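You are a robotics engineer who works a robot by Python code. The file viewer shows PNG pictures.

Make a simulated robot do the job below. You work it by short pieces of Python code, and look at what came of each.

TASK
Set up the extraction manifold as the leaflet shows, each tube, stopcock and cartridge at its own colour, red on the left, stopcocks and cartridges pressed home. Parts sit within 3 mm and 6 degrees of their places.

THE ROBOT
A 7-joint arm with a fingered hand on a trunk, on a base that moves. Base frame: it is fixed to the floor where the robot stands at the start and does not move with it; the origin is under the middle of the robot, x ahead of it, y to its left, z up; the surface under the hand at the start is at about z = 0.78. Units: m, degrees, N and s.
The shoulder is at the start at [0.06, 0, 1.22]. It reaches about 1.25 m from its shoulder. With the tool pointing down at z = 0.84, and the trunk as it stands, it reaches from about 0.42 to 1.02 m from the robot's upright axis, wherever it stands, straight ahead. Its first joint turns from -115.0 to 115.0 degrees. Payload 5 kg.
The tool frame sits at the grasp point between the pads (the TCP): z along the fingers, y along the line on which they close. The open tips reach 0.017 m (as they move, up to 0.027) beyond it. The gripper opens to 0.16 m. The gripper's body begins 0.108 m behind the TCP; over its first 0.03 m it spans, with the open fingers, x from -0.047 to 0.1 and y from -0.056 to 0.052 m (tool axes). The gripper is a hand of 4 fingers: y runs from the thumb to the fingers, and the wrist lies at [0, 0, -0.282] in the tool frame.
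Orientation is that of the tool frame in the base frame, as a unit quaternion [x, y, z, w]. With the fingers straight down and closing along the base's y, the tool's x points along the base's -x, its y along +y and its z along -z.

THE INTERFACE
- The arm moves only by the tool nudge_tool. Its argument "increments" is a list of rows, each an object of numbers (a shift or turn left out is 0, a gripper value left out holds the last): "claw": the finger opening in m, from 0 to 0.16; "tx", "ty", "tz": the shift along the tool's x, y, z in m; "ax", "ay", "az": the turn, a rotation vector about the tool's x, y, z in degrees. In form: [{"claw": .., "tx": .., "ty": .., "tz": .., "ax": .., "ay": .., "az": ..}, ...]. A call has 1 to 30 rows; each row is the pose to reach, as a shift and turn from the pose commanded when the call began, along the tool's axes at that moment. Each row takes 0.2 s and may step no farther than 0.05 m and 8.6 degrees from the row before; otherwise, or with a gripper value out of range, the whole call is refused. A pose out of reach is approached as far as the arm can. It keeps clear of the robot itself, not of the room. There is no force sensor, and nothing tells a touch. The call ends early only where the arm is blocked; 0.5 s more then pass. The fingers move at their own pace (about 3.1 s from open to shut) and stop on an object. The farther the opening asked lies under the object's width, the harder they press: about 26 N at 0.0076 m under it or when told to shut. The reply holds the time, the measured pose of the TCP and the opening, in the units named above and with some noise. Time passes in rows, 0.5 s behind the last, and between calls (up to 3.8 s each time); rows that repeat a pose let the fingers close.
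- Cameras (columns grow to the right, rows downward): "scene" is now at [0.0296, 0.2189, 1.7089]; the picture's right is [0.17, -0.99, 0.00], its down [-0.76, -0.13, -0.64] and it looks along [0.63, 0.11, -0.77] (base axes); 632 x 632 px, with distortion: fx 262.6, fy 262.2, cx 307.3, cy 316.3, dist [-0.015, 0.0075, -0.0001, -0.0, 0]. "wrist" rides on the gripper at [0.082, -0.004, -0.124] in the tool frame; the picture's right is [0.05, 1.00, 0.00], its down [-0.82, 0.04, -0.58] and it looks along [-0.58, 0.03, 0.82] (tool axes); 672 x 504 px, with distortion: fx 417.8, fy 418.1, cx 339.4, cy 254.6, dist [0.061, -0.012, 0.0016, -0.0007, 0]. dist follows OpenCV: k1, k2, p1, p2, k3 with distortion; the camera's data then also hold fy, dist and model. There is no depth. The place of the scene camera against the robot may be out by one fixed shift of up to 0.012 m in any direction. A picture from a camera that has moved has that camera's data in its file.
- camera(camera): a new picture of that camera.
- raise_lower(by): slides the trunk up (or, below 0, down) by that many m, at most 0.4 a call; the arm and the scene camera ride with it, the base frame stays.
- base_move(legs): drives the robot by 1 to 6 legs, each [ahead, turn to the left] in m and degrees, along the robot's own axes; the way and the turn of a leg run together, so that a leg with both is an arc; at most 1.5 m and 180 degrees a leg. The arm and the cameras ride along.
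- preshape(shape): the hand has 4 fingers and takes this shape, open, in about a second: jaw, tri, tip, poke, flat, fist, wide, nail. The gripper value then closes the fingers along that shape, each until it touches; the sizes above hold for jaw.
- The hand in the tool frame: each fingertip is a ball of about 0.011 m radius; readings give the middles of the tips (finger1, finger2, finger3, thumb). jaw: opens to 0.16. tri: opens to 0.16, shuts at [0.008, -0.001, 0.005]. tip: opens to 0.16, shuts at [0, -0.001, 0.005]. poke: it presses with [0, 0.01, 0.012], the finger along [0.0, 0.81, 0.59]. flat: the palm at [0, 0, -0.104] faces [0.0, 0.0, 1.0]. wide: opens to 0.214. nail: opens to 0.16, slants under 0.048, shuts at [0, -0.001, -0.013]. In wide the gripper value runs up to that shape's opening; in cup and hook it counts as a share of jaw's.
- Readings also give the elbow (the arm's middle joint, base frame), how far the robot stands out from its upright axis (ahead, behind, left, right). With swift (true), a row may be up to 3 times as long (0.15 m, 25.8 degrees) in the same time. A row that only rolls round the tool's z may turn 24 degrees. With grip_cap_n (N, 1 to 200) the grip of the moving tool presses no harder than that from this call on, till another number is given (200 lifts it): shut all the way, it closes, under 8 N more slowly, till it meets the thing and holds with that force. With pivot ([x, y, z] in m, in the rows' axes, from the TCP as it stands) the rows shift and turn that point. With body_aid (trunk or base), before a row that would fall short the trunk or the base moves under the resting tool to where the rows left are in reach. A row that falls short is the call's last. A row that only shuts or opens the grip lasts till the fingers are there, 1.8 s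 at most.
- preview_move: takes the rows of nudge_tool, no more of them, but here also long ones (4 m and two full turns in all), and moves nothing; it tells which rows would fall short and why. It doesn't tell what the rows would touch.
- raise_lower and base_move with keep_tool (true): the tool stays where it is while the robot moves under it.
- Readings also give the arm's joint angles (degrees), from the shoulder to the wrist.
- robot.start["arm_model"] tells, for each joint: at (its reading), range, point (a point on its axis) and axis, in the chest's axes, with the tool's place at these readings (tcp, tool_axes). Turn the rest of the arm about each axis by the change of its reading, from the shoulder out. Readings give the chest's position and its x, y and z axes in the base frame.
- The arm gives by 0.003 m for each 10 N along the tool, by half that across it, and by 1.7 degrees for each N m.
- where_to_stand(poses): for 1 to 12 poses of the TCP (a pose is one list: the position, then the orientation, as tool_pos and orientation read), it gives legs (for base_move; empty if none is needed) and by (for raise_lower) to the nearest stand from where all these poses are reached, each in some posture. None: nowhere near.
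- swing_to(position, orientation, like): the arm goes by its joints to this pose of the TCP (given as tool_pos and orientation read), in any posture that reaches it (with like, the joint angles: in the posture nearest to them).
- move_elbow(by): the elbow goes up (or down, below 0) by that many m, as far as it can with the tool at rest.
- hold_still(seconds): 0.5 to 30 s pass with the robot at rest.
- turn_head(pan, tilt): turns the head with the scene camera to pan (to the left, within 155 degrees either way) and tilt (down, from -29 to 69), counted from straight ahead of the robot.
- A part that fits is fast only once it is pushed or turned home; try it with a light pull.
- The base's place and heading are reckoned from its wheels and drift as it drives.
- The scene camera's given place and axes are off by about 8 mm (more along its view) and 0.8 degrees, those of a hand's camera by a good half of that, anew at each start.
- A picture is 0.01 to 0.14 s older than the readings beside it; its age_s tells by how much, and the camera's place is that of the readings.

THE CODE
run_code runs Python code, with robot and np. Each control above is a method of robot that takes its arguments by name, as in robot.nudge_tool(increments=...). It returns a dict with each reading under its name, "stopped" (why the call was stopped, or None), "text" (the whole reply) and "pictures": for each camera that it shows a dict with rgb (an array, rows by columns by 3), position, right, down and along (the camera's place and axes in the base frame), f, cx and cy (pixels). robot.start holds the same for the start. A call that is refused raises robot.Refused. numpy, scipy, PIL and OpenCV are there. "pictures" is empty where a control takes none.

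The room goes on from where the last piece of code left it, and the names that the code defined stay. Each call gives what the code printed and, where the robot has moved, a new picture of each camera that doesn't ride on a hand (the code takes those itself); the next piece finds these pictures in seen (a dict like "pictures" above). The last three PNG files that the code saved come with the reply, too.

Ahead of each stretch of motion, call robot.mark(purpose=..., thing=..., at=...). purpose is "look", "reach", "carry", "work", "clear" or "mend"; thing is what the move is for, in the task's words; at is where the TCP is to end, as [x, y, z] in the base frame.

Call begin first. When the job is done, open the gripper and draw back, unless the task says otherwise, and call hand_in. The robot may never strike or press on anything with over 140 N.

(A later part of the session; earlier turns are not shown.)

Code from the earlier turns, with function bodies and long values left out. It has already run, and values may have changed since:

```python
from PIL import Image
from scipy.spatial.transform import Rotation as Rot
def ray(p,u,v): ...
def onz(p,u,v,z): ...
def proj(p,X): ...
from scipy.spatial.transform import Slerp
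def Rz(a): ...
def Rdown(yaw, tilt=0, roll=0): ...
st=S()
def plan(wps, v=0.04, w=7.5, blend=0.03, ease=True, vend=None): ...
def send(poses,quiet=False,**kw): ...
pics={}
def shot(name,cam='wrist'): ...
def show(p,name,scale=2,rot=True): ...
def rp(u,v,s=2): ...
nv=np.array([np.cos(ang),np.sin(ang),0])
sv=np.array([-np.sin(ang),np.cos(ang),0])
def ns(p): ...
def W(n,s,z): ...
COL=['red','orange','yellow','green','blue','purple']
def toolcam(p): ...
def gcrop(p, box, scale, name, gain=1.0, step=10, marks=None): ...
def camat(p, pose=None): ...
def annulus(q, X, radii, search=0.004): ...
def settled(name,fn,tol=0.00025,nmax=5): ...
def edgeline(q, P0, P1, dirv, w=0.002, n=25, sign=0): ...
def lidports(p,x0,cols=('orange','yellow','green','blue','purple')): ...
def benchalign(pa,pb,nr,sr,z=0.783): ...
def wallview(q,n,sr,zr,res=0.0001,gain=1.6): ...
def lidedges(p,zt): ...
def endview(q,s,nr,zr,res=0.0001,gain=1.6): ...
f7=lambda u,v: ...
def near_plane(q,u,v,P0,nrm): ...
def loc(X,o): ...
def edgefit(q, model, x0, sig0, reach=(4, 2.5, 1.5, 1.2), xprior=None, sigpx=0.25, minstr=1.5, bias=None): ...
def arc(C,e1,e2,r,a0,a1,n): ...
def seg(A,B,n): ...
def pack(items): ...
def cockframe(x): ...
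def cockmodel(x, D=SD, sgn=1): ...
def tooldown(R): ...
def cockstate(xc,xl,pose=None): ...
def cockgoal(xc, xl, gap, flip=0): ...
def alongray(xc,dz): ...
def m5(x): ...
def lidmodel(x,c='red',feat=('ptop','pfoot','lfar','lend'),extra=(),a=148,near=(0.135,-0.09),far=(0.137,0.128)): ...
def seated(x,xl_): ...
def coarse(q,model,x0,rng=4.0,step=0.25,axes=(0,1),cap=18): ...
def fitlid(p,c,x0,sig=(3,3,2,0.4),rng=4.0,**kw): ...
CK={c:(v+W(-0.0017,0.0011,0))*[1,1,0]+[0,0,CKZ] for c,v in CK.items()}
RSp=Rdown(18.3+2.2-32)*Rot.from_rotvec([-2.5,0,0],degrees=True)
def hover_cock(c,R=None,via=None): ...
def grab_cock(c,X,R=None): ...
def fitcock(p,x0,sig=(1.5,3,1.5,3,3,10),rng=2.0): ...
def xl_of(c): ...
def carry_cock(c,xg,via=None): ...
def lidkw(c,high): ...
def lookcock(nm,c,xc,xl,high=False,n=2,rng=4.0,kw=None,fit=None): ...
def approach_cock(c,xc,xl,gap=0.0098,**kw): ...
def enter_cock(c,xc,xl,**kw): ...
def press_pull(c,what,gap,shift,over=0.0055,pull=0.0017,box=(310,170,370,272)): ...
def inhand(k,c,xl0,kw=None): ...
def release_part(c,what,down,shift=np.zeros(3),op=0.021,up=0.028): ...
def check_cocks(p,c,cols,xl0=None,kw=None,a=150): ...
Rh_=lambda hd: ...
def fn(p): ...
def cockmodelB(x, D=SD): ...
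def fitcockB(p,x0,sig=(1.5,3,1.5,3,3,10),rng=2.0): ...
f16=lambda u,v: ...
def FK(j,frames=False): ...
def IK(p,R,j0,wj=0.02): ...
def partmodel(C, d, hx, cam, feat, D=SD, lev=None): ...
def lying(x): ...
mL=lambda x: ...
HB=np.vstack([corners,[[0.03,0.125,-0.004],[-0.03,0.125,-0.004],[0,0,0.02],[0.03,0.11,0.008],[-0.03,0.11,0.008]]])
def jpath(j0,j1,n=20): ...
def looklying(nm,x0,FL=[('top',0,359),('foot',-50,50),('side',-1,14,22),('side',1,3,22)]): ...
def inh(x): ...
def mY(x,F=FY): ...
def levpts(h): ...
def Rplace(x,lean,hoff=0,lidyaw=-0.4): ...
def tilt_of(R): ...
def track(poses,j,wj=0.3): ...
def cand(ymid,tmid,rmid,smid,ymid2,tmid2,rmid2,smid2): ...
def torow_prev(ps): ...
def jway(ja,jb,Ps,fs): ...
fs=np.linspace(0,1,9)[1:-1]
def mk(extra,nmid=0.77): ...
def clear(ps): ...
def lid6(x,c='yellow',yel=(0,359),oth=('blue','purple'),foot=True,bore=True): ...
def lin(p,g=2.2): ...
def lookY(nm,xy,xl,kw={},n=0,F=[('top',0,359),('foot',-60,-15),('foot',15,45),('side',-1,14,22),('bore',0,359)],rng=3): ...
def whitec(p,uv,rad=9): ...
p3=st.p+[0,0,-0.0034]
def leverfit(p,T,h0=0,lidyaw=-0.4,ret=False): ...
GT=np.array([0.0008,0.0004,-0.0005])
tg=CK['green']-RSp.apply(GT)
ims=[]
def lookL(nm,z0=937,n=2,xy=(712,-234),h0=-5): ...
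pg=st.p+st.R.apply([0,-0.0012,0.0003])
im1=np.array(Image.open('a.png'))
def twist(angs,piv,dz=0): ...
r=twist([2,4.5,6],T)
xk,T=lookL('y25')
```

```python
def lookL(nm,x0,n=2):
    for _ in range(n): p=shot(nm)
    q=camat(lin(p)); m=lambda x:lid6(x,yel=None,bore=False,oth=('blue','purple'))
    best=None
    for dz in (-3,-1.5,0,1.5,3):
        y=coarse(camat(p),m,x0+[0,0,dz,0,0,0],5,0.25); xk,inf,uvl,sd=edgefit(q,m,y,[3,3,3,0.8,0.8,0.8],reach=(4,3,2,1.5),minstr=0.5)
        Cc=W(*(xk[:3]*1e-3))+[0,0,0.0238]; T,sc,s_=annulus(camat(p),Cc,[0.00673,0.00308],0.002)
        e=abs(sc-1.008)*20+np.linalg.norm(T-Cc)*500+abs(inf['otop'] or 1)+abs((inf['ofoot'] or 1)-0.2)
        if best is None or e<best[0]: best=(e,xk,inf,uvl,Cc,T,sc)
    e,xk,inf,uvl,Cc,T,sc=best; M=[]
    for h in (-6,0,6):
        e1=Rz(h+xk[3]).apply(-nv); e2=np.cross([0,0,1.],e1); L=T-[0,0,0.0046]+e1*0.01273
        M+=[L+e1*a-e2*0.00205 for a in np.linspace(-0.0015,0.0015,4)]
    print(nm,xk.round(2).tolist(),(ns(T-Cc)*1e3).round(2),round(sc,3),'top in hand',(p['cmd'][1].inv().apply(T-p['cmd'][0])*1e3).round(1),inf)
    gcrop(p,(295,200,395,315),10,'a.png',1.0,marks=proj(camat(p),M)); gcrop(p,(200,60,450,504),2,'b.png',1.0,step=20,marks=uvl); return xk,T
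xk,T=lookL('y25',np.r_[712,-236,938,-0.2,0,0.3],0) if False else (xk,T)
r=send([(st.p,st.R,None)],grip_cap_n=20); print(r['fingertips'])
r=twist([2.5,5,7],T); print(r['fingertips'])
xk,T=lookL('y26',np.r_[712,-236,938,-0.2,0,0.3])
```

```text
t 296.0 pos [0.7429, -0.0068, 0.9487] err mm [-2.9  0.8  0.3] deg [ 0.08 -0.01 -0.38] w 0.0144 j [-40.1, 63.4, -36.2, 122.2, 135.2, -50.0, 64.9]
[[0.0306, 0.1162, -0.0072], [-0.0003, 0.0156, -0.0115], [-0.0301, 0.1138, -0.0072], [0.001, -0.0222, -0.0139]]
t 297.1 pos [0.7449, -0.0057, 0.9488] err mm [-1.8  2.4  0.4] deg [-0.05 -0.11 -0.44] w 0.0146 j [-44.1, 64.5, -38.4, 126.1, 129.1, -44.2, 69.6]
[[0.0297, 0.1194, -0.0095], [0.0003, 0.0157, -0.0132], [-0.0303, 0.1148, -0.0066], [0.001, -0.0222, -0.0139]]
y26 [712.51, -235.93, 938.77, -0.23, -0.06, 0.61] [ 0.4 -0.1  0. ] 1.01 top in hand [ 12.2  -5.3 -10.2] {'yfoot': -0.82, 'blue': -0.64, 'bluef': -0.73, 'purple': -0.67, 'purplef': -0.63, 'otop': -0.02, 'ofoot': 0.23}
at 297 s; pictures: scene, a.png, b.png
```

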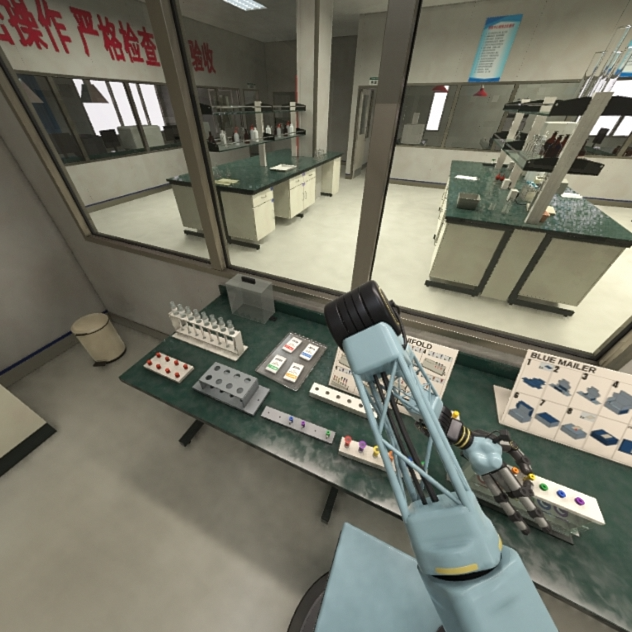

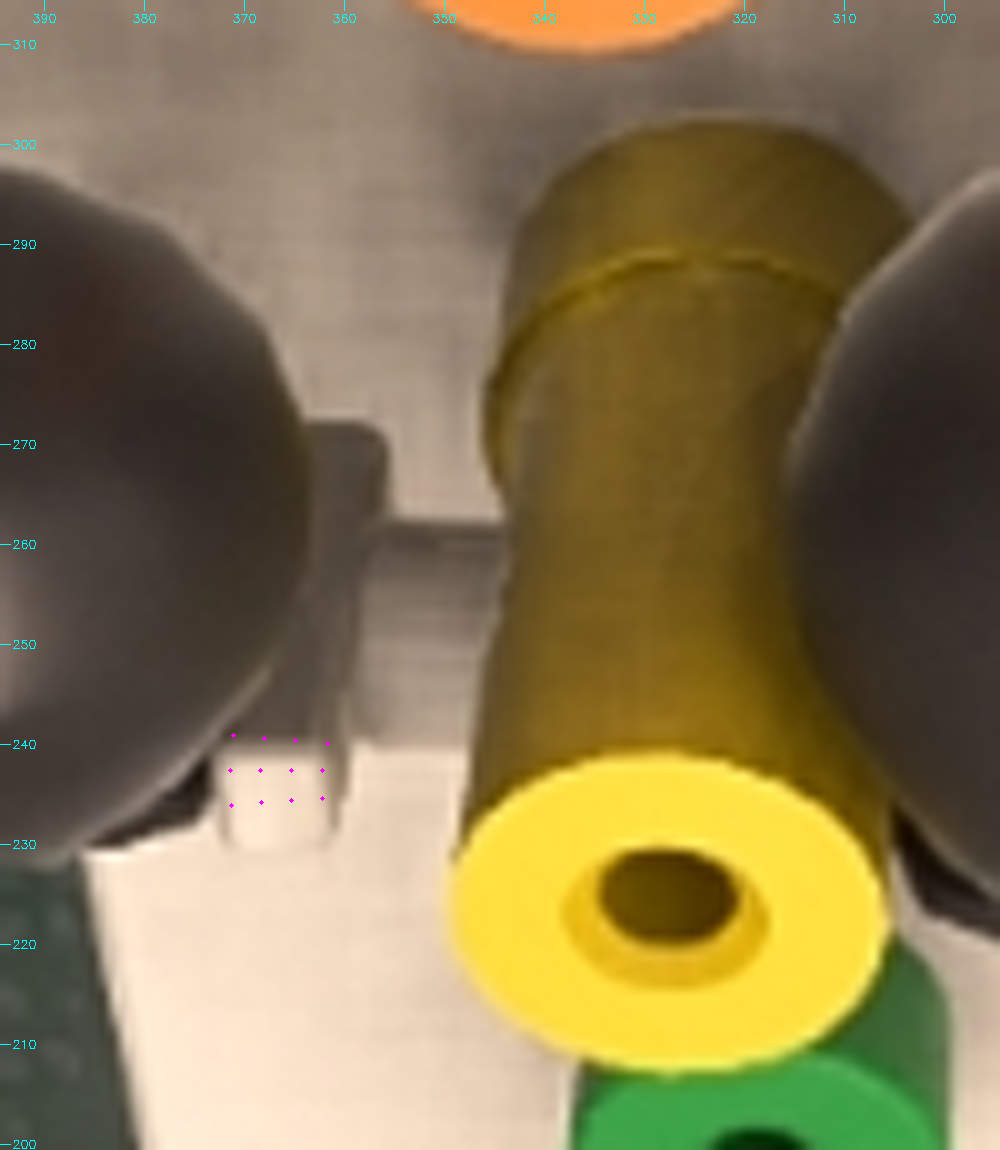

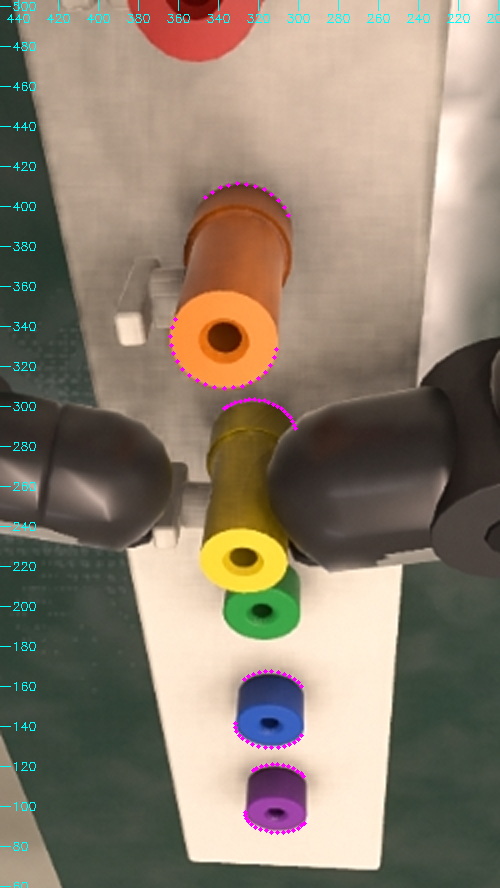

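```python
r=twist([2.5,5],T); print(r['fingertips'])
xk,T=lookL('y27',xk)
```

```text
t 298.0 pos [0.7447, -0.0067, 0.9488] err mm [-2.7  1.7  0.4] deg [-0.08  0.23 -0.44] w 0.0142 j [-47.3, 65.9, -40.3, 129.0, 123.9, -39.7, 73.6]
[[0.0299, 0.1062, -0.0015], [0.0006, 0.0149, -0.0127], [-0.0308, 0.1051, -0.0007], [0.0, -0.0226, -0.0127]]
y27 [712.83, -235.92, 938.76, -0.05, -0.26, 1.5] [ 0.8 -0.   0. ] 1.015 top in hand [ 12.2  -6.1 -10.3] {'yfoot': -0.8, 'blue': -0.55, 'bluef': -0.75, 'purple': -0.57, 'purplef': -0.79, 'otop': -0.03, 'ofoot': 0.2}
at 298 s; pictures: scene, a.png, b.png
```

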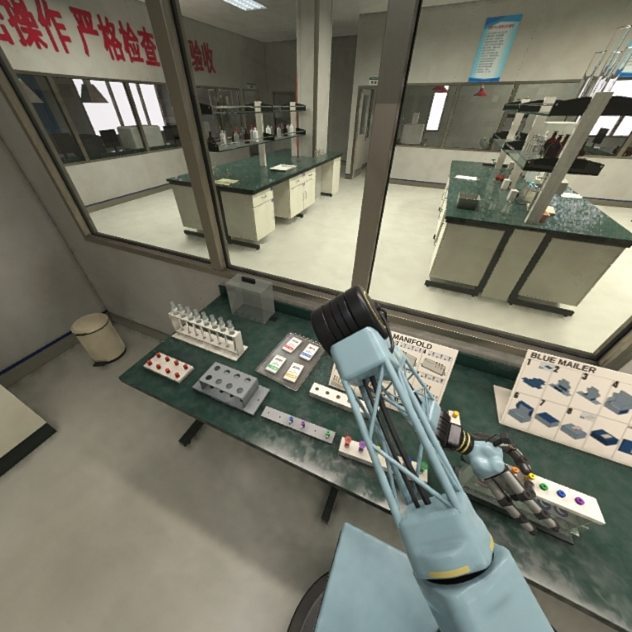

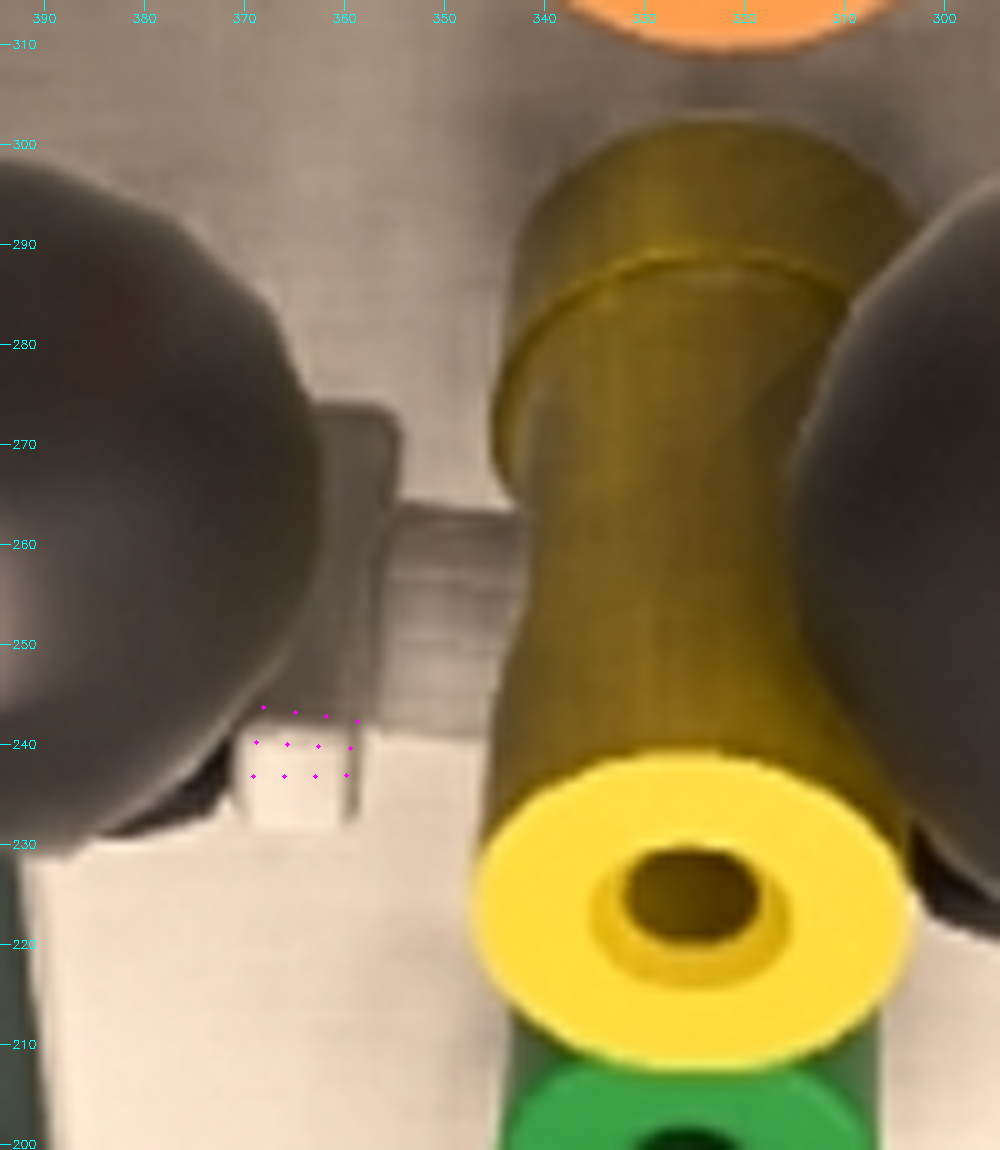

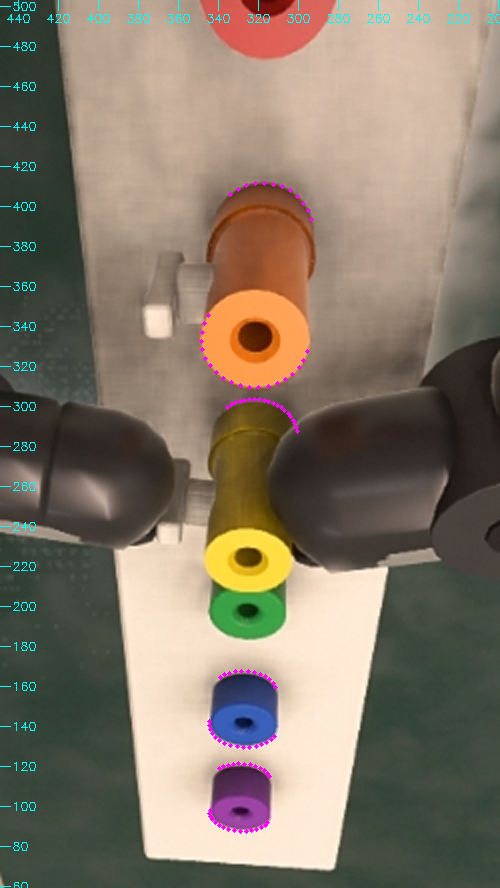

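```python
robot.mark(purpose='clear',thing='yellow stopcock',at=list(st.p+[0,0,0.05]))
p0=st.p.copy(); R0y=st.R; a=-3; p3=T+Rz(a).apply(p0-T); R3=Rz(a)*R0y
r=send([(p3,R3,None),(p3,R3,0.020),(p3,R3,0.030),(p3+[0,0,0.002],R3,0.038),(p3+[0,0,0.012],R3,0.042),(p3+[0,0,0.032],R3,0.046),(p3+[0,0,0.050],R3,0.05)],grip_cap_n=8)
shot('y28'); p=shot('y28')
q=camat(lin(p)); m=lambda x:lid6(x,yel=None,bore=False,oth=('green','blue','purple'))
y=coarse(camat(p),m,np.r_[713,-234,938,-0.3,0,0.3],4,0.25); xl,inf,uvl,sd=edgefit(q,m,y,[3,3,3,0.5,0.3,0.3],reach=(3,2,1.5),minstr=0.5); print(xl.round(2).tolist(),inf)
M=[]
for k,h0 in [('yellow',-4),('orange',1)]:
    Cc=W(*(xl[:3]*1e-3))-Rz(xl[3]).apply(sv)*(COL.index(k)-2)*0.0381+[0,0,0.0238]
    T_,sc,s_=annulus(camat(p),Cc,[0.00673,0.00308],0.002); x,uv=leverfit(p,T_,h0,xl[3]); print(k,(ns(T_-Cc)*1e3).round(2),round(sc,3),x.round(2)); M+=list(uv)
gcrop(p,(290,290,375,430),8,'a.png',1.0,marks=M); show(p,'b.png',2,True)
```

```text
t 300.6 pos [0.7443, -0.0113, 0.9976] err mm [-2.6 -3.1 -0.8] deg [0.02 0.15 0.16] w 0.0494 j [-46.8, 59.3, -42.1, 130.3, 124.7, -43.4, 68.6]
[714.59, -232.47, 939.83, -0.85, -0.22, 0.09] {'yfoot': -0.11, 'green': -0.3, 'greenf': -0.47, 'blue': -0.31, 'bluef': -0.48, 'purple': -0.38, 'purplef': -0.49, 'otop': 0.01, 'ofoot': 0.22}
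yellow [0.1 0.1 0. ] 1.009 [-4.06  4.6  12.72  1.51  1.92]
orange [0.1 0.3 0. ] 1.011 [ 1.75  4.6  12.71  1.56  1.97]
at 301 s; pictures: scene, a.png, b.png
```

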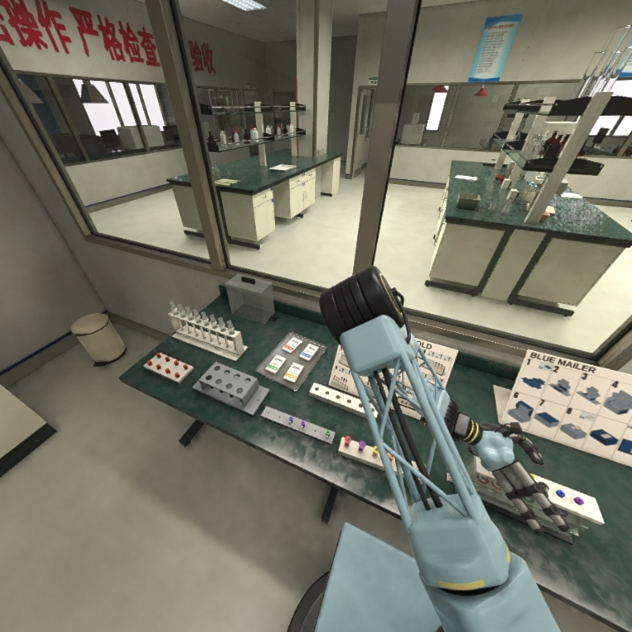

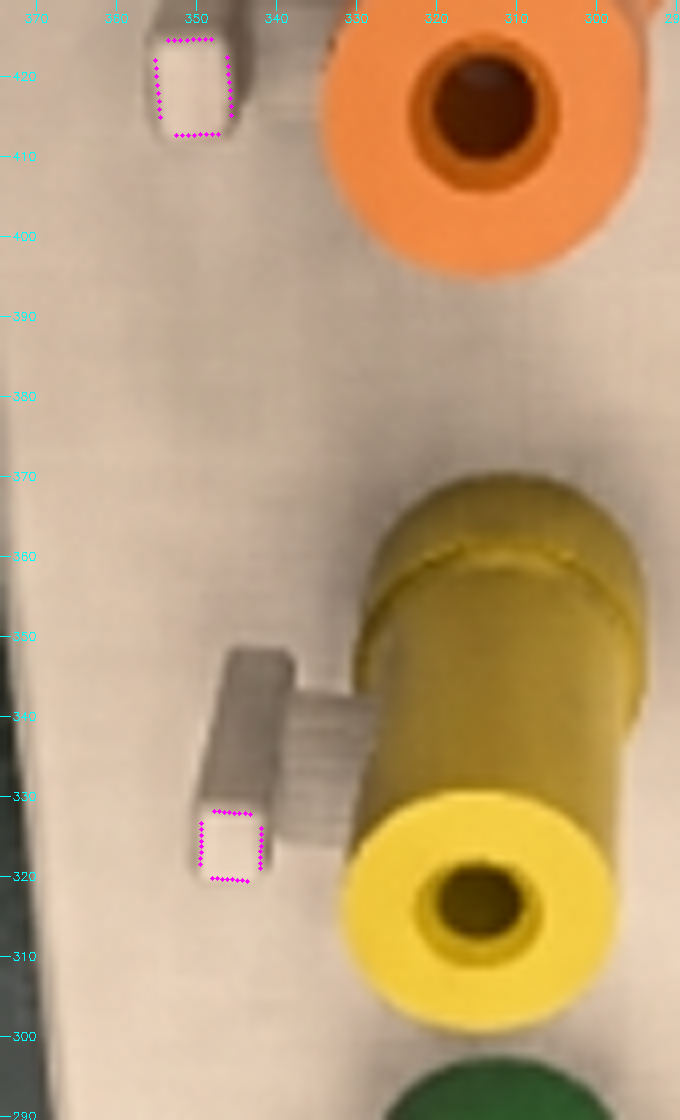

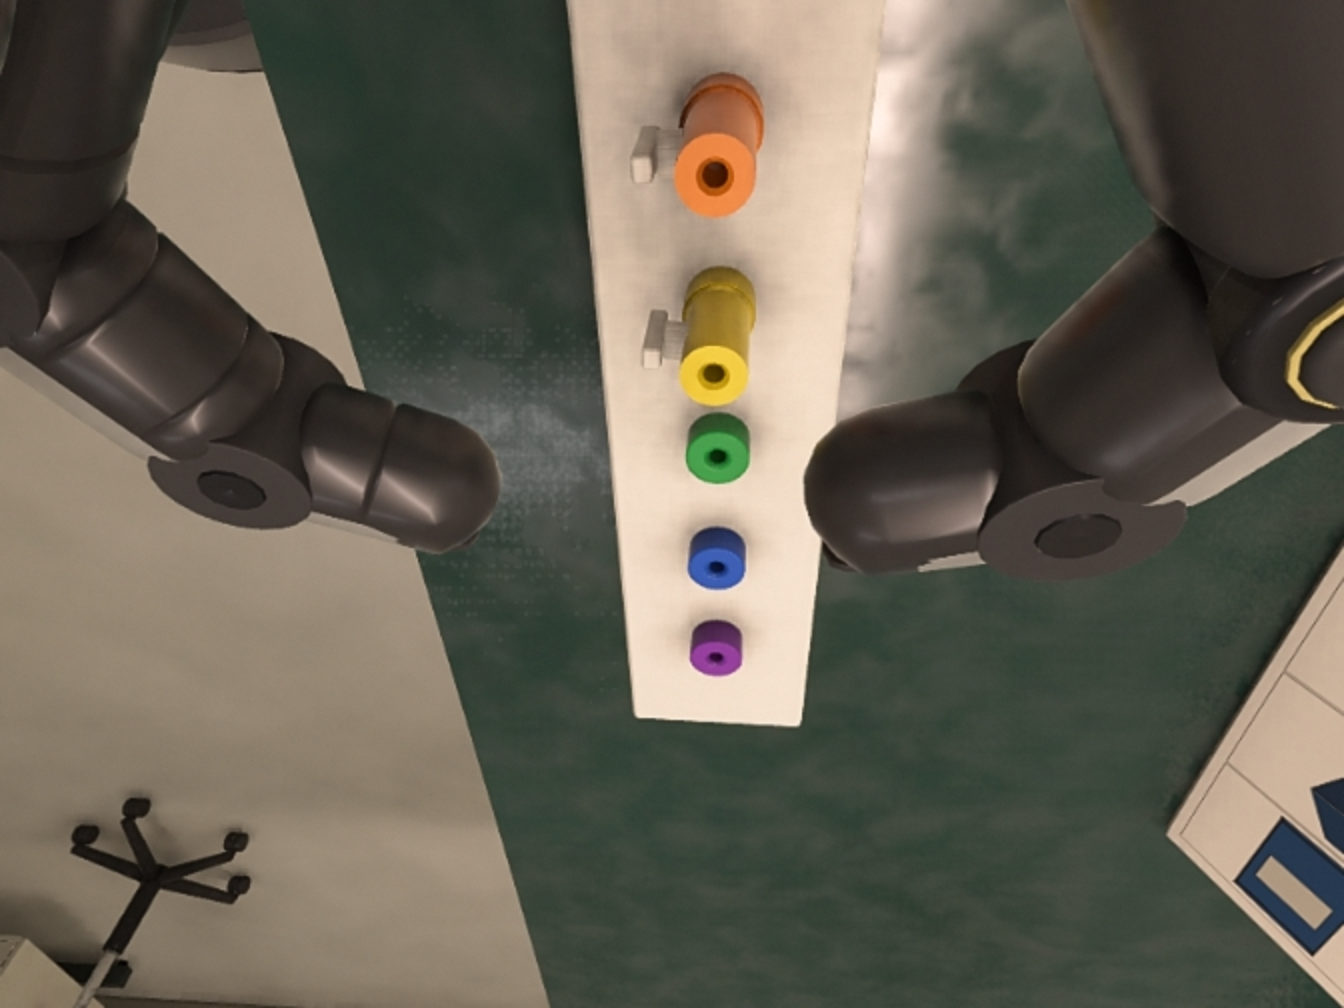

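```python
jc=np.array(st.last['joint angles']); s0=st.p@sv
def mkback(like,extra,nm=0.72):
    ja,_=IK(st.p+[0,0,0.02],st.R,jc); Pe=tg+W(0.004,-0.03,0.10); jb,e=IK(Pe,RSp,np.array(like,float)); se=Pe@sv
    Ps=[W(np.interp(f,[0,0.3,0.6,1],[0.706,nm,nm,Pe@nv]),s0+(se-s0)*f,np.interp(f,[0,0.35,0.6,1],[1.018,1.03,1.0,Pe[2]])) for f in fs]
    ww=jway(ja,jb,Ps,fs)
    return [(st.p+[0,0,0.02],st.R,None)]+[(w_[0],Rot.from_rotvec(-sv*extra*np.sin(np.pi*f),degrees=True)*w_[1],None) for w_,f in zip(ww,fs)]+[(Pe,RSp,None),(tg+[0,0,0.024],RSp,None,0.03)],ww
for like in ([-73,43,-46,129,65,34,-84],[-55,35,-25,129,45,22,-66]):
  for extra in (0,8):
    wp,ww=mkback(like,extra); ps=plan(wp,v=0.046,w=7.8); J=track(ps,jc)
    print(len(ps),J[-1].round(),J[:,7].max().round(1),clear(ps),torow_prev(ps[:30])[:160])
    if extra==0: print([tilt_of(w_[1]).tolist() for w_ in ww])
wp=[(st.p+[0,0,0.02],st.R,None),(W(0.71,0.1,1.02),Slerp([0,1],Rot.concatenate([st.R,RSp]))(0.65),None),(tg+W(0.004,-0.03,0.10),RSp,None),(tg+[0,0,0.024],RSp,None,0.03)]
ps=plan(wp,v=0.046,w=7.8); J=track(ps,jc); print('slerp',len(ps),J[-1].round(),J[:,7].max().round(1),clear(ps),torow_prev(ps[:30])[:160])
```

```text
36 [-58.  44. -19. 122.  48.  19. -64.   0.] 9.3 {'lid': np.float64(0.072), 'cart': np.float64(0.043), 'leaf': np.float64(0.102)} would fall short: row 26, 27, 28, 29, 30 (row 26: joint 5, 7 at its end (1 is at the shoulder); short by 0.004 m and 48.0 degrees; another posture of the arm re
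[[59.4, 116.4, 16.7], [43.8, 131.6, 20.3], [34.7, 149.5, 21.8], [27.8, 166.8, 22.1], [21.0, -172.0, 18.4], [15.1, -155.1, 14.7], [9.0, -136.2, 9.0]]
36 [-48.  43.  -8. 122.  26.  15. -44.   0.] 25.9 {'lid': np.float64(0.072), 'cart': np.float64(0.043), 'leaf': np.float64(0.106)} would fall short: row 10, 11, 12, 13, 14, 15, 16, 17, 18, 19, 20, 21, 22, 23, 24, 25, 26, 27, 28, 29, 30 (row 10: joint 4 at its end (1 is at the shoulder); sho
36 [-58.  44. -20. 122.  49.  19. -64.   0.] 11.4 {'lid': np.float64(0.072), 'cart': np.float64(0.043), 'leaf': np.float64(0.102)} would fall short: row 26, 27, 28, 29, 30 (row 26: joint 5, 7 at its end (1 is at the shoulder); short by 0.003 m and 48.0 degrees; another posture of the arm re
[[58.8, 116.8, 16.1], [44.1, 132.7, 20.3], [36.0, 150.2, 22.9], [28.9, 167.0, 23.3], [22.0, -173.4, 19.9], [15.4, -156.4, 15.2], [8.9, -137.2, 8.9]]
36 [-48.  43.  -8. 122.  26.  15. -44.   0.] 27.7 {'lid': np.float64(0.072), 'cart': np.float64(0.043), 'leaf': np.float64(0.106)} would fall short: row 10, 11, 12, 13, 14, 15, 16, 17, 18, 19, 20, 21, 22, 23, 24, 25, 26, 27, 28, 29, 30 (row 10: joint 4 at its end (1 is at the shoulder); sho
slerp 22 [-27.  44.  14. 122. 161. -15. 169.  19.] 19.5 {'lid': np.float64(0.073), 'cart': np.float64(0.043), 'leaf': np.float64(0.123)} would fall short: row 21, 22 (row 21: joint 5, 7 at its end (1 is at the shoulder); short by 0.01 m and 1.0 degrees; another posture of the arm reaches the last
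at 301 s; pictures: scene
```

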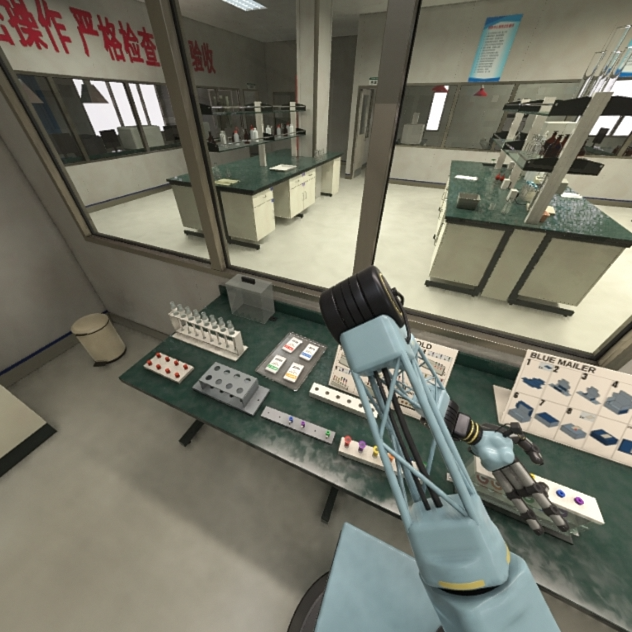

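```python
def clear2(path):
    m=dict(lid=9,cock=9,cart=9,leaf=9,table=9)
    HB2=np.vstack([HB,[[0,-0.106,0.0],[0,0.101,0.017],[0,-0.106,-0.06],[0.03,0.135,-0.02],[-0.03,0.135,-0.02],[0,-0.093,0.017]]])
    for P,R,*_ in path:
        Q=np.array([ns(q) for q in P+R.apply(HB2)])
        for k,lo,hi in [('lid',[0.68,-0.40,0],[0.745,-0.11,0.93]),('cock',[0.695,-0.245,0],[0.722,-0.15,0.963]),('cart',[0.64,-0.01,0],[0.70,0.26,0.865])]:
            m[k]=min(m[k],np.linalg.norm(np.maximum(np.maximum(lo-Q,Q-hi),0),axis=1).min())
        m['leaf']=min(m['leaf'],(0.877+0.25*(Q[:,2]-0.783)-Q[:,0]).min()); m['table']=min(m['table'],Q[:,2].min()-0.783)
    return {k:round(float(v),3) for k,v in m.items()}
for dz0 in (0,0.04):
  ja,_=IK(st.p+[0,0,dz0],st.R,jc)
  for like in ([-73,43,-46,129,65,34,-84],[-55,35,-25,129,45,22,-66],[-38,32,-4,129,11,17,-37]):
    for h in (0.12,0.18):
        jb,e=IK(tg+[0,0,h],RSp,np.array(like,float)); pa=jpath(ja,jb,30); print(dz0,h,jb.round().astype(int).tolist(),clear2(pa),'min z',min(x[0][2] for x in pa).round(3),'n',min(x[0]@nv for x in pa).round(2),max(x[0]@nv for x in pa).round(2))
```

```text
0 0.12 [-81, 44, -50, 123, 59, 39, -71] {'lid': 0.045, 'cock': 0.019, 'cart': 0.013, 'leaf': -0.024, 'table': 0.071} min z 0.917 n 0.68 0.86
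0 0.18 [-87, 40, -57, 123, 53, 44, -66] {'lid': 0.051, 'cock': 0.025, 'cart': 0.057, 'leaf': -0.024, 'table': 0.103} min z 0.953 n 0.68 0.88
0 0.12 [-66, 35, -30, 123, 39, 28, -55] {'lid': 0.04, 'cock': 0.01, 'cart': 0.004, 'leaf': -0.021, 'table': 0.058} min z 0.903 n 0.68 0.86
0 0.18 [-70, 30, -35, 123, 33, 34, -49] {'lid': 0.046, 'cock': 0.014, 'cart': 0.044, 'leaf': -0.021, 'table': 0.089} min z 0.934 n 0.68 0.87
0 0.12 [-46, 32, -6, 123, 11, 23, -29] {'lid': 0.015, 'cock': 0.0, 'cart': 0.0, 'leaf': -0.016, 'table': 0.033} min z 0.872 n 0.68 0.85
0 0.18 [-47, 26, -7, 123, 8, 30, -27] {'lid': 0.014, 'cock': 0.0, 'cart': 0.021, 'leaf': -0.014, 'table': 0.056} min z 0.894 n 0.68 0.86
0.04 0.12 [-81, 44, -50, 123, 59, 39, -71] {'lid': 0.081, 'cock': 0.055, 'cart': 0.022, 'leaf': -0.022, 'table': 0.09} min z 0.93 n 0.68 0.87
0.04 0.18 [-87, 40, -57, 123, 53, 44, -66] {'lid': 0.088, 'cock': 0.06, 'cart': 0.067, 'leaf': -0.021, 'table': 0.125} min z 0.973 n 0.68 0.88
0.04 0.12 [-66, 35, -30, 123, 39, 28, -55] {'lid': 0.076, 'cock': 0.045, 'cart': 0.014, 'leaf': -0.021, 'table': 0.079} min z 0.92 n 0.68 0.86
0.04 0.18 [-70, 30, -35, 123, 33, 34, -49] {'lid': 0.083, 'cock': 0.051, 'cart': 0.056, 'leaf': -0.019, 'table': 0.112} min z 0.957 n 0.68 0.88
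0.04 0.12 [-46, 32, -6, 123, 11, 23, -29] {'lid': 0.051, 'cock': 0.024, 'cart': 0.0, 'leaf': -0.018, 'table': 0.056} min z 0.894 n 0.68 0.86
0.04 0.18 [-47, 26, -7, 123, 8, 30, -27] {'lid': 0.051, 'cock': 0.024, 'cart': 0.033, 'leaf': -0.015, 'table': 0.083} min z 0.92 n 0.68 0.86
at 301 s; pictures: none, as the robot has not moved
```

```python
def mkback(like,extra,side,nm,zm=1.03):
    ja,_=IK(st.p+[0,0,0.015],st.R,jc); Pe=tg+W(0.004,-0.02,0.10); jb,e=IK(Pe,RSp,np.array(like,float)); se=Pe@sv
    Ps=[W(np.interp(f,[0,0.3,0.6,1],[0.706,nm,nm,Pe@nv]),s0+(se-s0)*f,np.interp(f,[0,0.35,0.6,1],[1.013,zm,zm-0.02,Pe[2]])) for f in fs]
    ww=jway(ja,jb,Ps,fs)
    return [(st.p+[0,0,0.015],st.R,None)]+[(w_[0],Rot.from_rotvec((-sv*extra+nv*side)*np.sin(np.pi*f),degrees=True)*w_[1],None) for w_,f in zip(ww,fs)]+[(Pe,RSp,None),(tg+[0,0,0.024],RSp,None,0.03)]
good=[]
import itertools
for like,extra,side,nm in itertools.product(([-85,45,-55,129,85,38,-100],[-73,43,-46,129,65,34,-84]),(-8,0,8),(-10,0,10),(0.76,)):
    wp=mkback(like,extra,side,nm); ps=plan(wp,v=0.046,w=8.0); ps2=ps[:27]+[ps[len(ps)//2+13] if len(ps)>30 else ps[-3],ps[-3],ps[-1]]
    t=torow_prev(ps2); c=clear2(ps); print(like[0],extra,side,len(ps),c,t[:90])
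    if t.startswith('every'): good.append((like,extra,side,nm,c))
```

```text
-85 -8 -10 35 {'lid': 0.068, 'cock': 0.046, 'cart': 0.003, 'leaf': 0.071, 'table': 0.042} would fall short: row 25, 26, 27, 28, 30 (row 25: joint 5, 7 at its end (1 is at the shoul
-85 -8 0 35 {'lid': 0.068, 'cock': 0.045, 'cart': 0.003, 'leaf': 0.071, 'table': 0.042} would fall short: row 25, 26, 27, 28, 30 (row 25: joint 5, 7 at its end (1 is at the shoul
-85 -8 10 36 {'lid': 0.069, 'cock': 0.045, 'cart': 0.003, 'leaf': 0.07, 'table': 0.042} would fall short: row 26, 27, 28, 30 (row 26: joint 5, 7 at its end (1 is at the shoulder)
-85 0 -10 35 {'lid': 0.068, 'cock': 0.046, 'cart': 0.003, 'leaf': 0.08, 'table': 0.042} would fall short: row 25, 26, 27, 28, 30 (row 25: joint 5, 7 at its end (1 is at the shoul
-85 0 0 35 {'lid': 0.069, 'cock': 0.045, 'cart': 0.003, 'leaf': 0.079, 'table': 0.042} would fall short: row 26, 27, 28, 30 (row 26: joint 5, 7 at its end (1 is at the shoulder)
-85 0 10 36 {'lid': 0.069, 'cock': 0.045, 'cart': 0.003, 'leaf': 0.078, 'table': 0.042} would fall short: row 26, 27, 28, 30 (row 26: joint 5, 7 at its end (1 is at the shoulder)
-85 8 -10 34 {'lid': 0.068, 'cock': 0.046, 'cart': 0.003, 'leaf': 0.088, 'table': 0.042} would fall short: row 25, 26, 27, 28, 30 (row 25: joint 5, 7 at its end (1 is at the shoul
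-85 8 0 35 {'lid': 0.069, 'cock': 0.045, 'cart': 0.003, 'leaf': 0.088, 'table': 0.042} would fall short: row 26, 27, 28, 30 (row 26: joint 5, 7 at its end (1 is at the shoulder)
-85 8 10 36 {'lid': 0.069, 'cock': 0.045, 'cart': 0.003, 'leaf': 0.087, 'table': 0.042} would fall short: row 12, 13, 14, 15, 16, 17, 18, 27, 28, 30 (row 12: joint 4 at its end (
-73 -8 -10 35 {'lid': 0.068, 'cock': 0.046, 'cart': 0.003, 'leaf': 0.071, 'table': 0.042} would fall short: row 25, 26, 27, 28, 30 (row 25: joint 5, 7 at its end (1 is at the shoul
-73 -8 0 35 {'lid': 0.068, 'cock': 0.045, 'cart': 0.003, 'leaf': 0.071, 'table': 0.042} would fall short: row 25, 26, 27, 28, 30 (row 25: joint 5, 7 at its end (1 is at the shoul
-73 -8 10 36 {'lid': 0.069, 'cock': 0.045, 'cart': 0.003, 'leaf': 0.07, 'table': 0.042} would fall short: row 26, 27, 28, 30 (row 26: joint 5, 7 at its end (1 is at the shoulder)
-73 0 -10 34 {'lid': 0.068, 'cock': 0.046, 'cart': 0.003, 'leaf': 0.08, 'table': 0.042} would fall short: row 25, 26, 27, 28, 30 (row 25: joint 5, 7 at its end (1 is at the shoul
-73 0 0 35 {'lid': 0.069, 'cock': 0.045, 'cart': 0.003, 'leaf': 0.08, 'table': 0.042} would fall short: row 26, 27, 28, 30 (row 26: joint 5, 7 at its end (1 is at the shoulder)
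-73 0 10 36 {'lid': 0.069, 'cock': 0.045, 'cart': 0.003, 'leaf': 0.079, 'table': 0.042} would fall short: row 26, 27, 28, 30 (row 26: joint 5, 7 at its end (1 is at the shoulder)
-73 8 -10 34 {'lid': 0.068, 'cock': 0.046, 'cart': 0.003, 'leaf': 0.089, 'table': 0.042} would fall short: row 25, 26, 27, 28, 30 (row 25: joint 5, 7 at its end (1 is at the shoul
-73 8 0 35 {'lid': 0.069, 'cock': 0.046, 'cart': 0.003, 'leaf': 0.089, 'table': 0.042} would fall short: row 26, 27, 28, 30 (row 26: joint 5, 7 at its end (1 is at the shoulder)
-73 8 10 36 {'lid': 0.069, 'cock': 0.045, 'cart': 0.003, 'leaf': 0.088, 'table': 0.042} would fall short: row 13, 14, 15, 16, 17, 18, 27, 28, 30 (row 13: joint 4 at its end (1 is
at 301 s; pictures: scene
```

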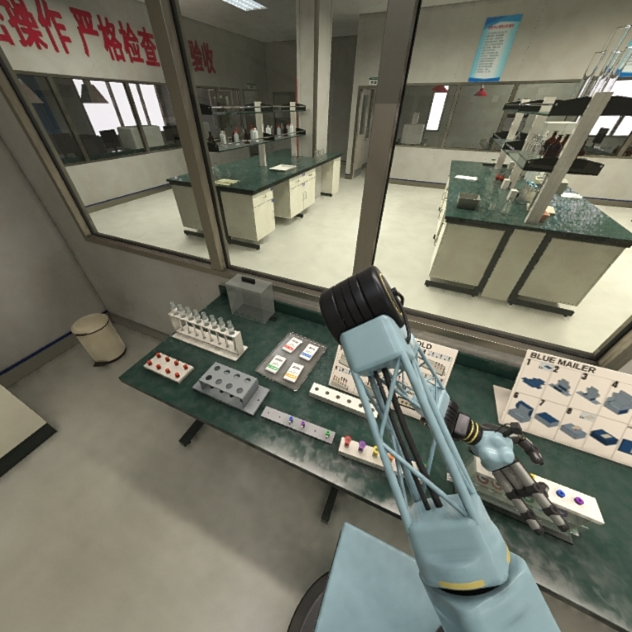

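```python
def torows(poses):
    rows=[]; last=np.zeros(3)
    for p,R,c in poses:
        t=st.R.inv().apply(np.array(p)-st.p); a=(st.R.inv()*R).as_rotvec(degrees=True); n_=np.linalg.norm(a)
        if n_>90:
            b=a*(1-360/n_)
            if np.linalg.norm(b-last)<np.linalg.norm(a-last): a=b
        last=a
        d=dict(tx=float(t[0]),ty=float(t[1]),tz=float(t[2]),ax=float(a[0]),ay=float(a[1]),az=float(a[2]))
        if c is not None: d['claw']=float(max(c,0))
        rows.append(d)
    return rows
for like,extra,side,nm in itertools.product(([-73,43,-46,129,65,34,-84],),(-8,0,8),(-10,0),(0.76,)):
    wp=mkback(like,extra,side,nm); ps=plan(wp,v=0.046,w=8.0); ps2=ps[:27]+[ps[29],ps[-3],ps[-1]]
    t=torow_prev(ps2); print(like[0],extra,side,len(ps),clear(ps),t[:120])
```

```text
-73 -8 -10 35 {'lid': np.float64(0.068), 'cart': np.float64(0.05), 'leaf': np.float64(0.072)} every row is in reach
-73 -8 0 35 {'lid': np.float64(0.068), 'cart': np.float64(0.05), 'leaf': np.float64(0.072)} every row is in reach
-73 0 -10 34 {'lid': np.float64(0.068), 'cart': np.float64(0.05), 'leaf': np.float64(0.08)} every row is in reach
-73 0 0 35 {'lid': np.float64(0.069), 'cart': np.float64(0.05), 'leaf': np.float64(0.08)} every row is in reach
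-73 8 -10 34 {'lid': np.float64(0.068), 'cart': np.float64(0.05), 'leaf': np.float64(0.089)} every row is in reach
-73 8 0 35 {'lid': np.float64(0.069), 'cart': np.float64(0.05), 'leaf': np.float64(0.089)} every row is in reach
at 301 s; pictures: scene
```

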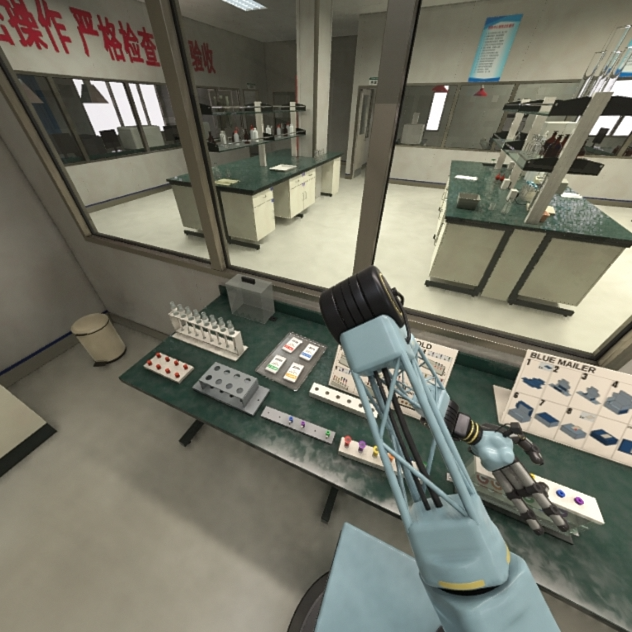

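```python
robot.mark(purpose='reach',thing='green stopcock',at=list(tg))
wp=mkback([-73,43,-46,129,65,34,-84],0,-5,0.75); ps=plan(wp,v=0.046,w=10.2); ps=[(a,b,0.022) for a,b,_ in ps]
t=torow_prev(ps); print(len(ps),clear(ps),t); assert len(ps)<=30 and t.startswith('every')
r=robot.preshape(shape='tip'); st.last=r; print(r['tool_pos'],r['width'])
r=send(ps,swift=True); print(r['fingertips'])
c='green'; out={}
def fn(p): out['a']=annulus(camat(p),CK[c],[0.0067,0.003],0.005); print(' ',ns(out['a'][0]),round(out['a'][1],3),round(out['a'][2],2)); return out['a'][0]
p,X=settled('h_'+c,fn,0.0003); show(p,'a.png',2,True)
```

```text
28 {'lid': np.float64(0.068), 'cart': np.float64(0.049), 'leaf': np.float64(0.087)} every row is in reach
[0.7446, -0.011, 0.9972] 0.1592
t 307.6 pos [0.5461, 0.5159, 0.8462] err mm [ 0.3 -2.1  0.1] deg [-0.2  -0.07 -0.09] w 0.0226 j [-13.5, 48.2, 32.7, 122.2, 116.6, -25.7, -144.3]
[[0.0298, 0.1238, -0.0137], [0.0001, 0.0207, 0.0065], [-0.0299, 0.1256, -0.0151], [-0.0001, -0.0232, 0.0036]]
  [0.6803 0.322  0.8226] 1.004 1.59
  [0.6803 0.322  0.8226] 1.005 1.61
at 308 s; pictures: scene, a.png
```

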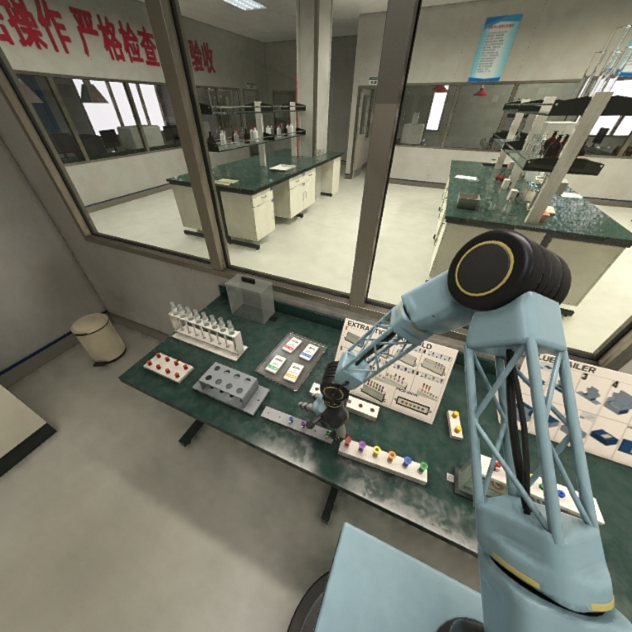

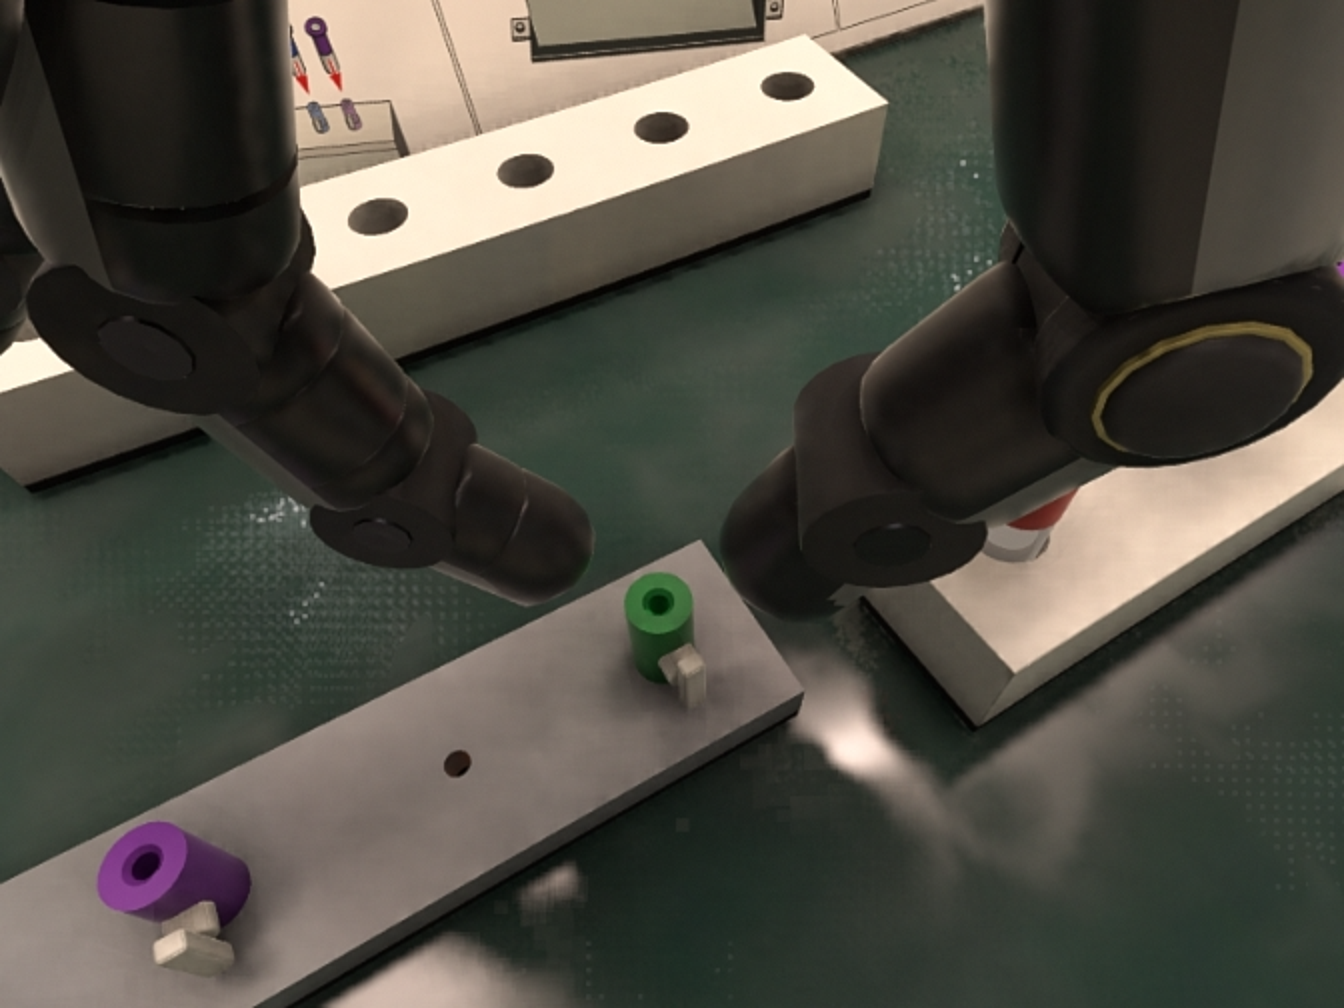

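```python
TC=toolcam(p)
def onx(q,u,v,x):
    o,d=ray(q,u,v); return o+d*(x-o[0])/d[0]
for nm_,pt,xx in [('thumb DIP',(890,540),0.0145),('DIP edge r',(985,535),0.0145),('DIP edge b',(885,586),0.0145),('thumb PIP',(1203,392),0.018),('PIP edge b',(1160,466),0.018),('PIP edge r',(1330,400),0.018),('link edge',(1050,500),0.008),('fin DIP',(380,537),0.012),('fin DIP e',(311,520),0.012),('fin PIP',(145,348),0.014),('fin PIP e',(28,295),0.014),('fin PIP b',(190,413),0.014)]:
    print(nm_,(onx(TC,*rp(*pt),xx)*1e3).round(1))
q=camat(p); print('red barrel foot',ns(onz(q,*rp(1015,545),0.816)))
Rg=RSp; tgt=X-Rg.apply(GT); print('red flange in tool at grasp',(Rg.inv().apply(W(0.663,0.246,0.861)-tgt)*1e3).round(1))
gcrop(p,(100,190,260,300),8,'a.png',1.6)
```

```text
thumb DIP [ 14.5 -33.6 -22.4]
DIP edge r [ 14.5 -45.9 -24.6]
DIP edge b [ 14.5 -35.6  -9.5]
thumb PIP [ 18.  -56.5 -57.5]
PIP edge b [ 18.  -58.  -45.4]
PIP edge r [ 18.  -68.8 -56.8]
link edge [  8.  -55.9 -24.4]
fin DIP [ 12.   41.8 -13.3]
fin DIP e [ 12.   51.  -17.3]
fin PIP [ 14.   55.7 -54.2]
fin PIP e [ 14.   64.1 -61.2]
fin PIP b [ 14.   55.9 -43.3]
red barrel foot [0.6605 0.2494 0.816 ]
red flange in tool at grasp [-21.9 -72.4 -42.1]
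at 308 s; pictures: a.png
```

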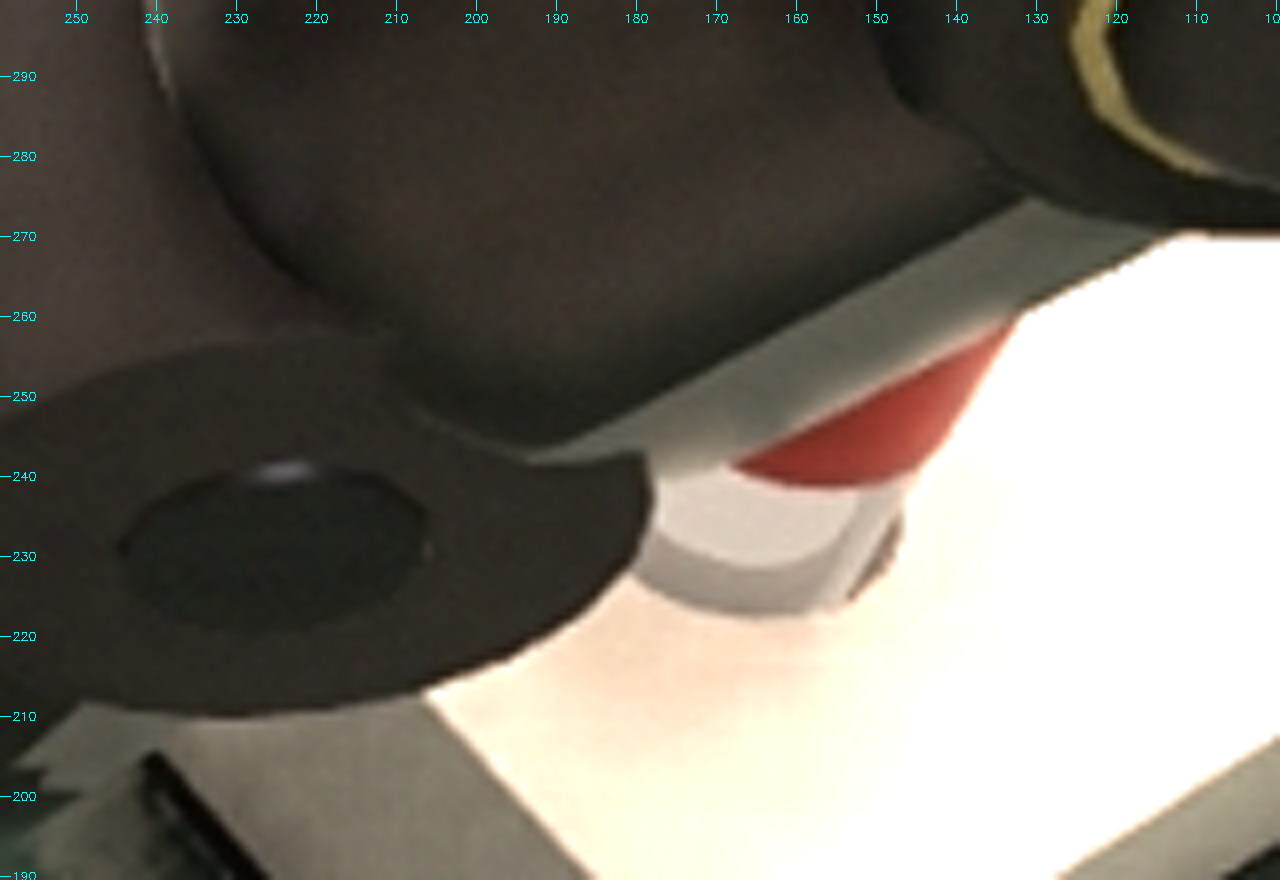

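```python
rotx=lambda a:Rot.from_rotvec([a,0,0],degrees=True)
print(tilt_of(RSp),tilt_of(Rdown(18.3+2.2-32)*rotx(-2.5)))
RG=Rdown(18.3+2.2-34)*rotx(0.8); tgt=X-RG.apply(GT); print('flange',(RG.inv().apply(W(0.662,0.248,0.861)-tgt)*1e3).round(1))
def grab(c,X,R,g=GT,cap=10,radii=[0.0067,0.003],claw=0.004):
    tgt=X-R.apply(g); R1=Slerp([0,1],Rot.concatenate([st.R,R]))(0.6)
    send([(tgt+[0,0,0.016],R1,None),(tgt+[0,0,0.007],R,None),(tgt+[0,0,0.002],R,None),(tgt,R,None)])
    p=shot('g0_'+c); p=shot('g0_'+c); a=annulus(toolcam(p),g,radii,0.004); print('before',(a[0]*1e3).round(2),a[1:])
    return p,a
p,a=grab('green',X,RG); show(p,'a.png',2,True)
```

```text
[   2.5 -101.5    2.5] [   2.5 -101.5    2.5]
flange [-22.6 -72.7 -37.9]
t 308.8 pos [0.5433, 0.5176, 0.8221] err mm [-2.2 -1.2 -0. ] deg [0.01 0.14 0.06] w 0.0226 j [-15.1, 51.5, 32.0, 119.2, 119.1, -28.7, -144.8]
before [-0.69 -0.47 -0.5 ] (np.float64(0.9970031961798371), np.float64(1.6498534540755487))
at 309 s; pictures: scene, a.png
```

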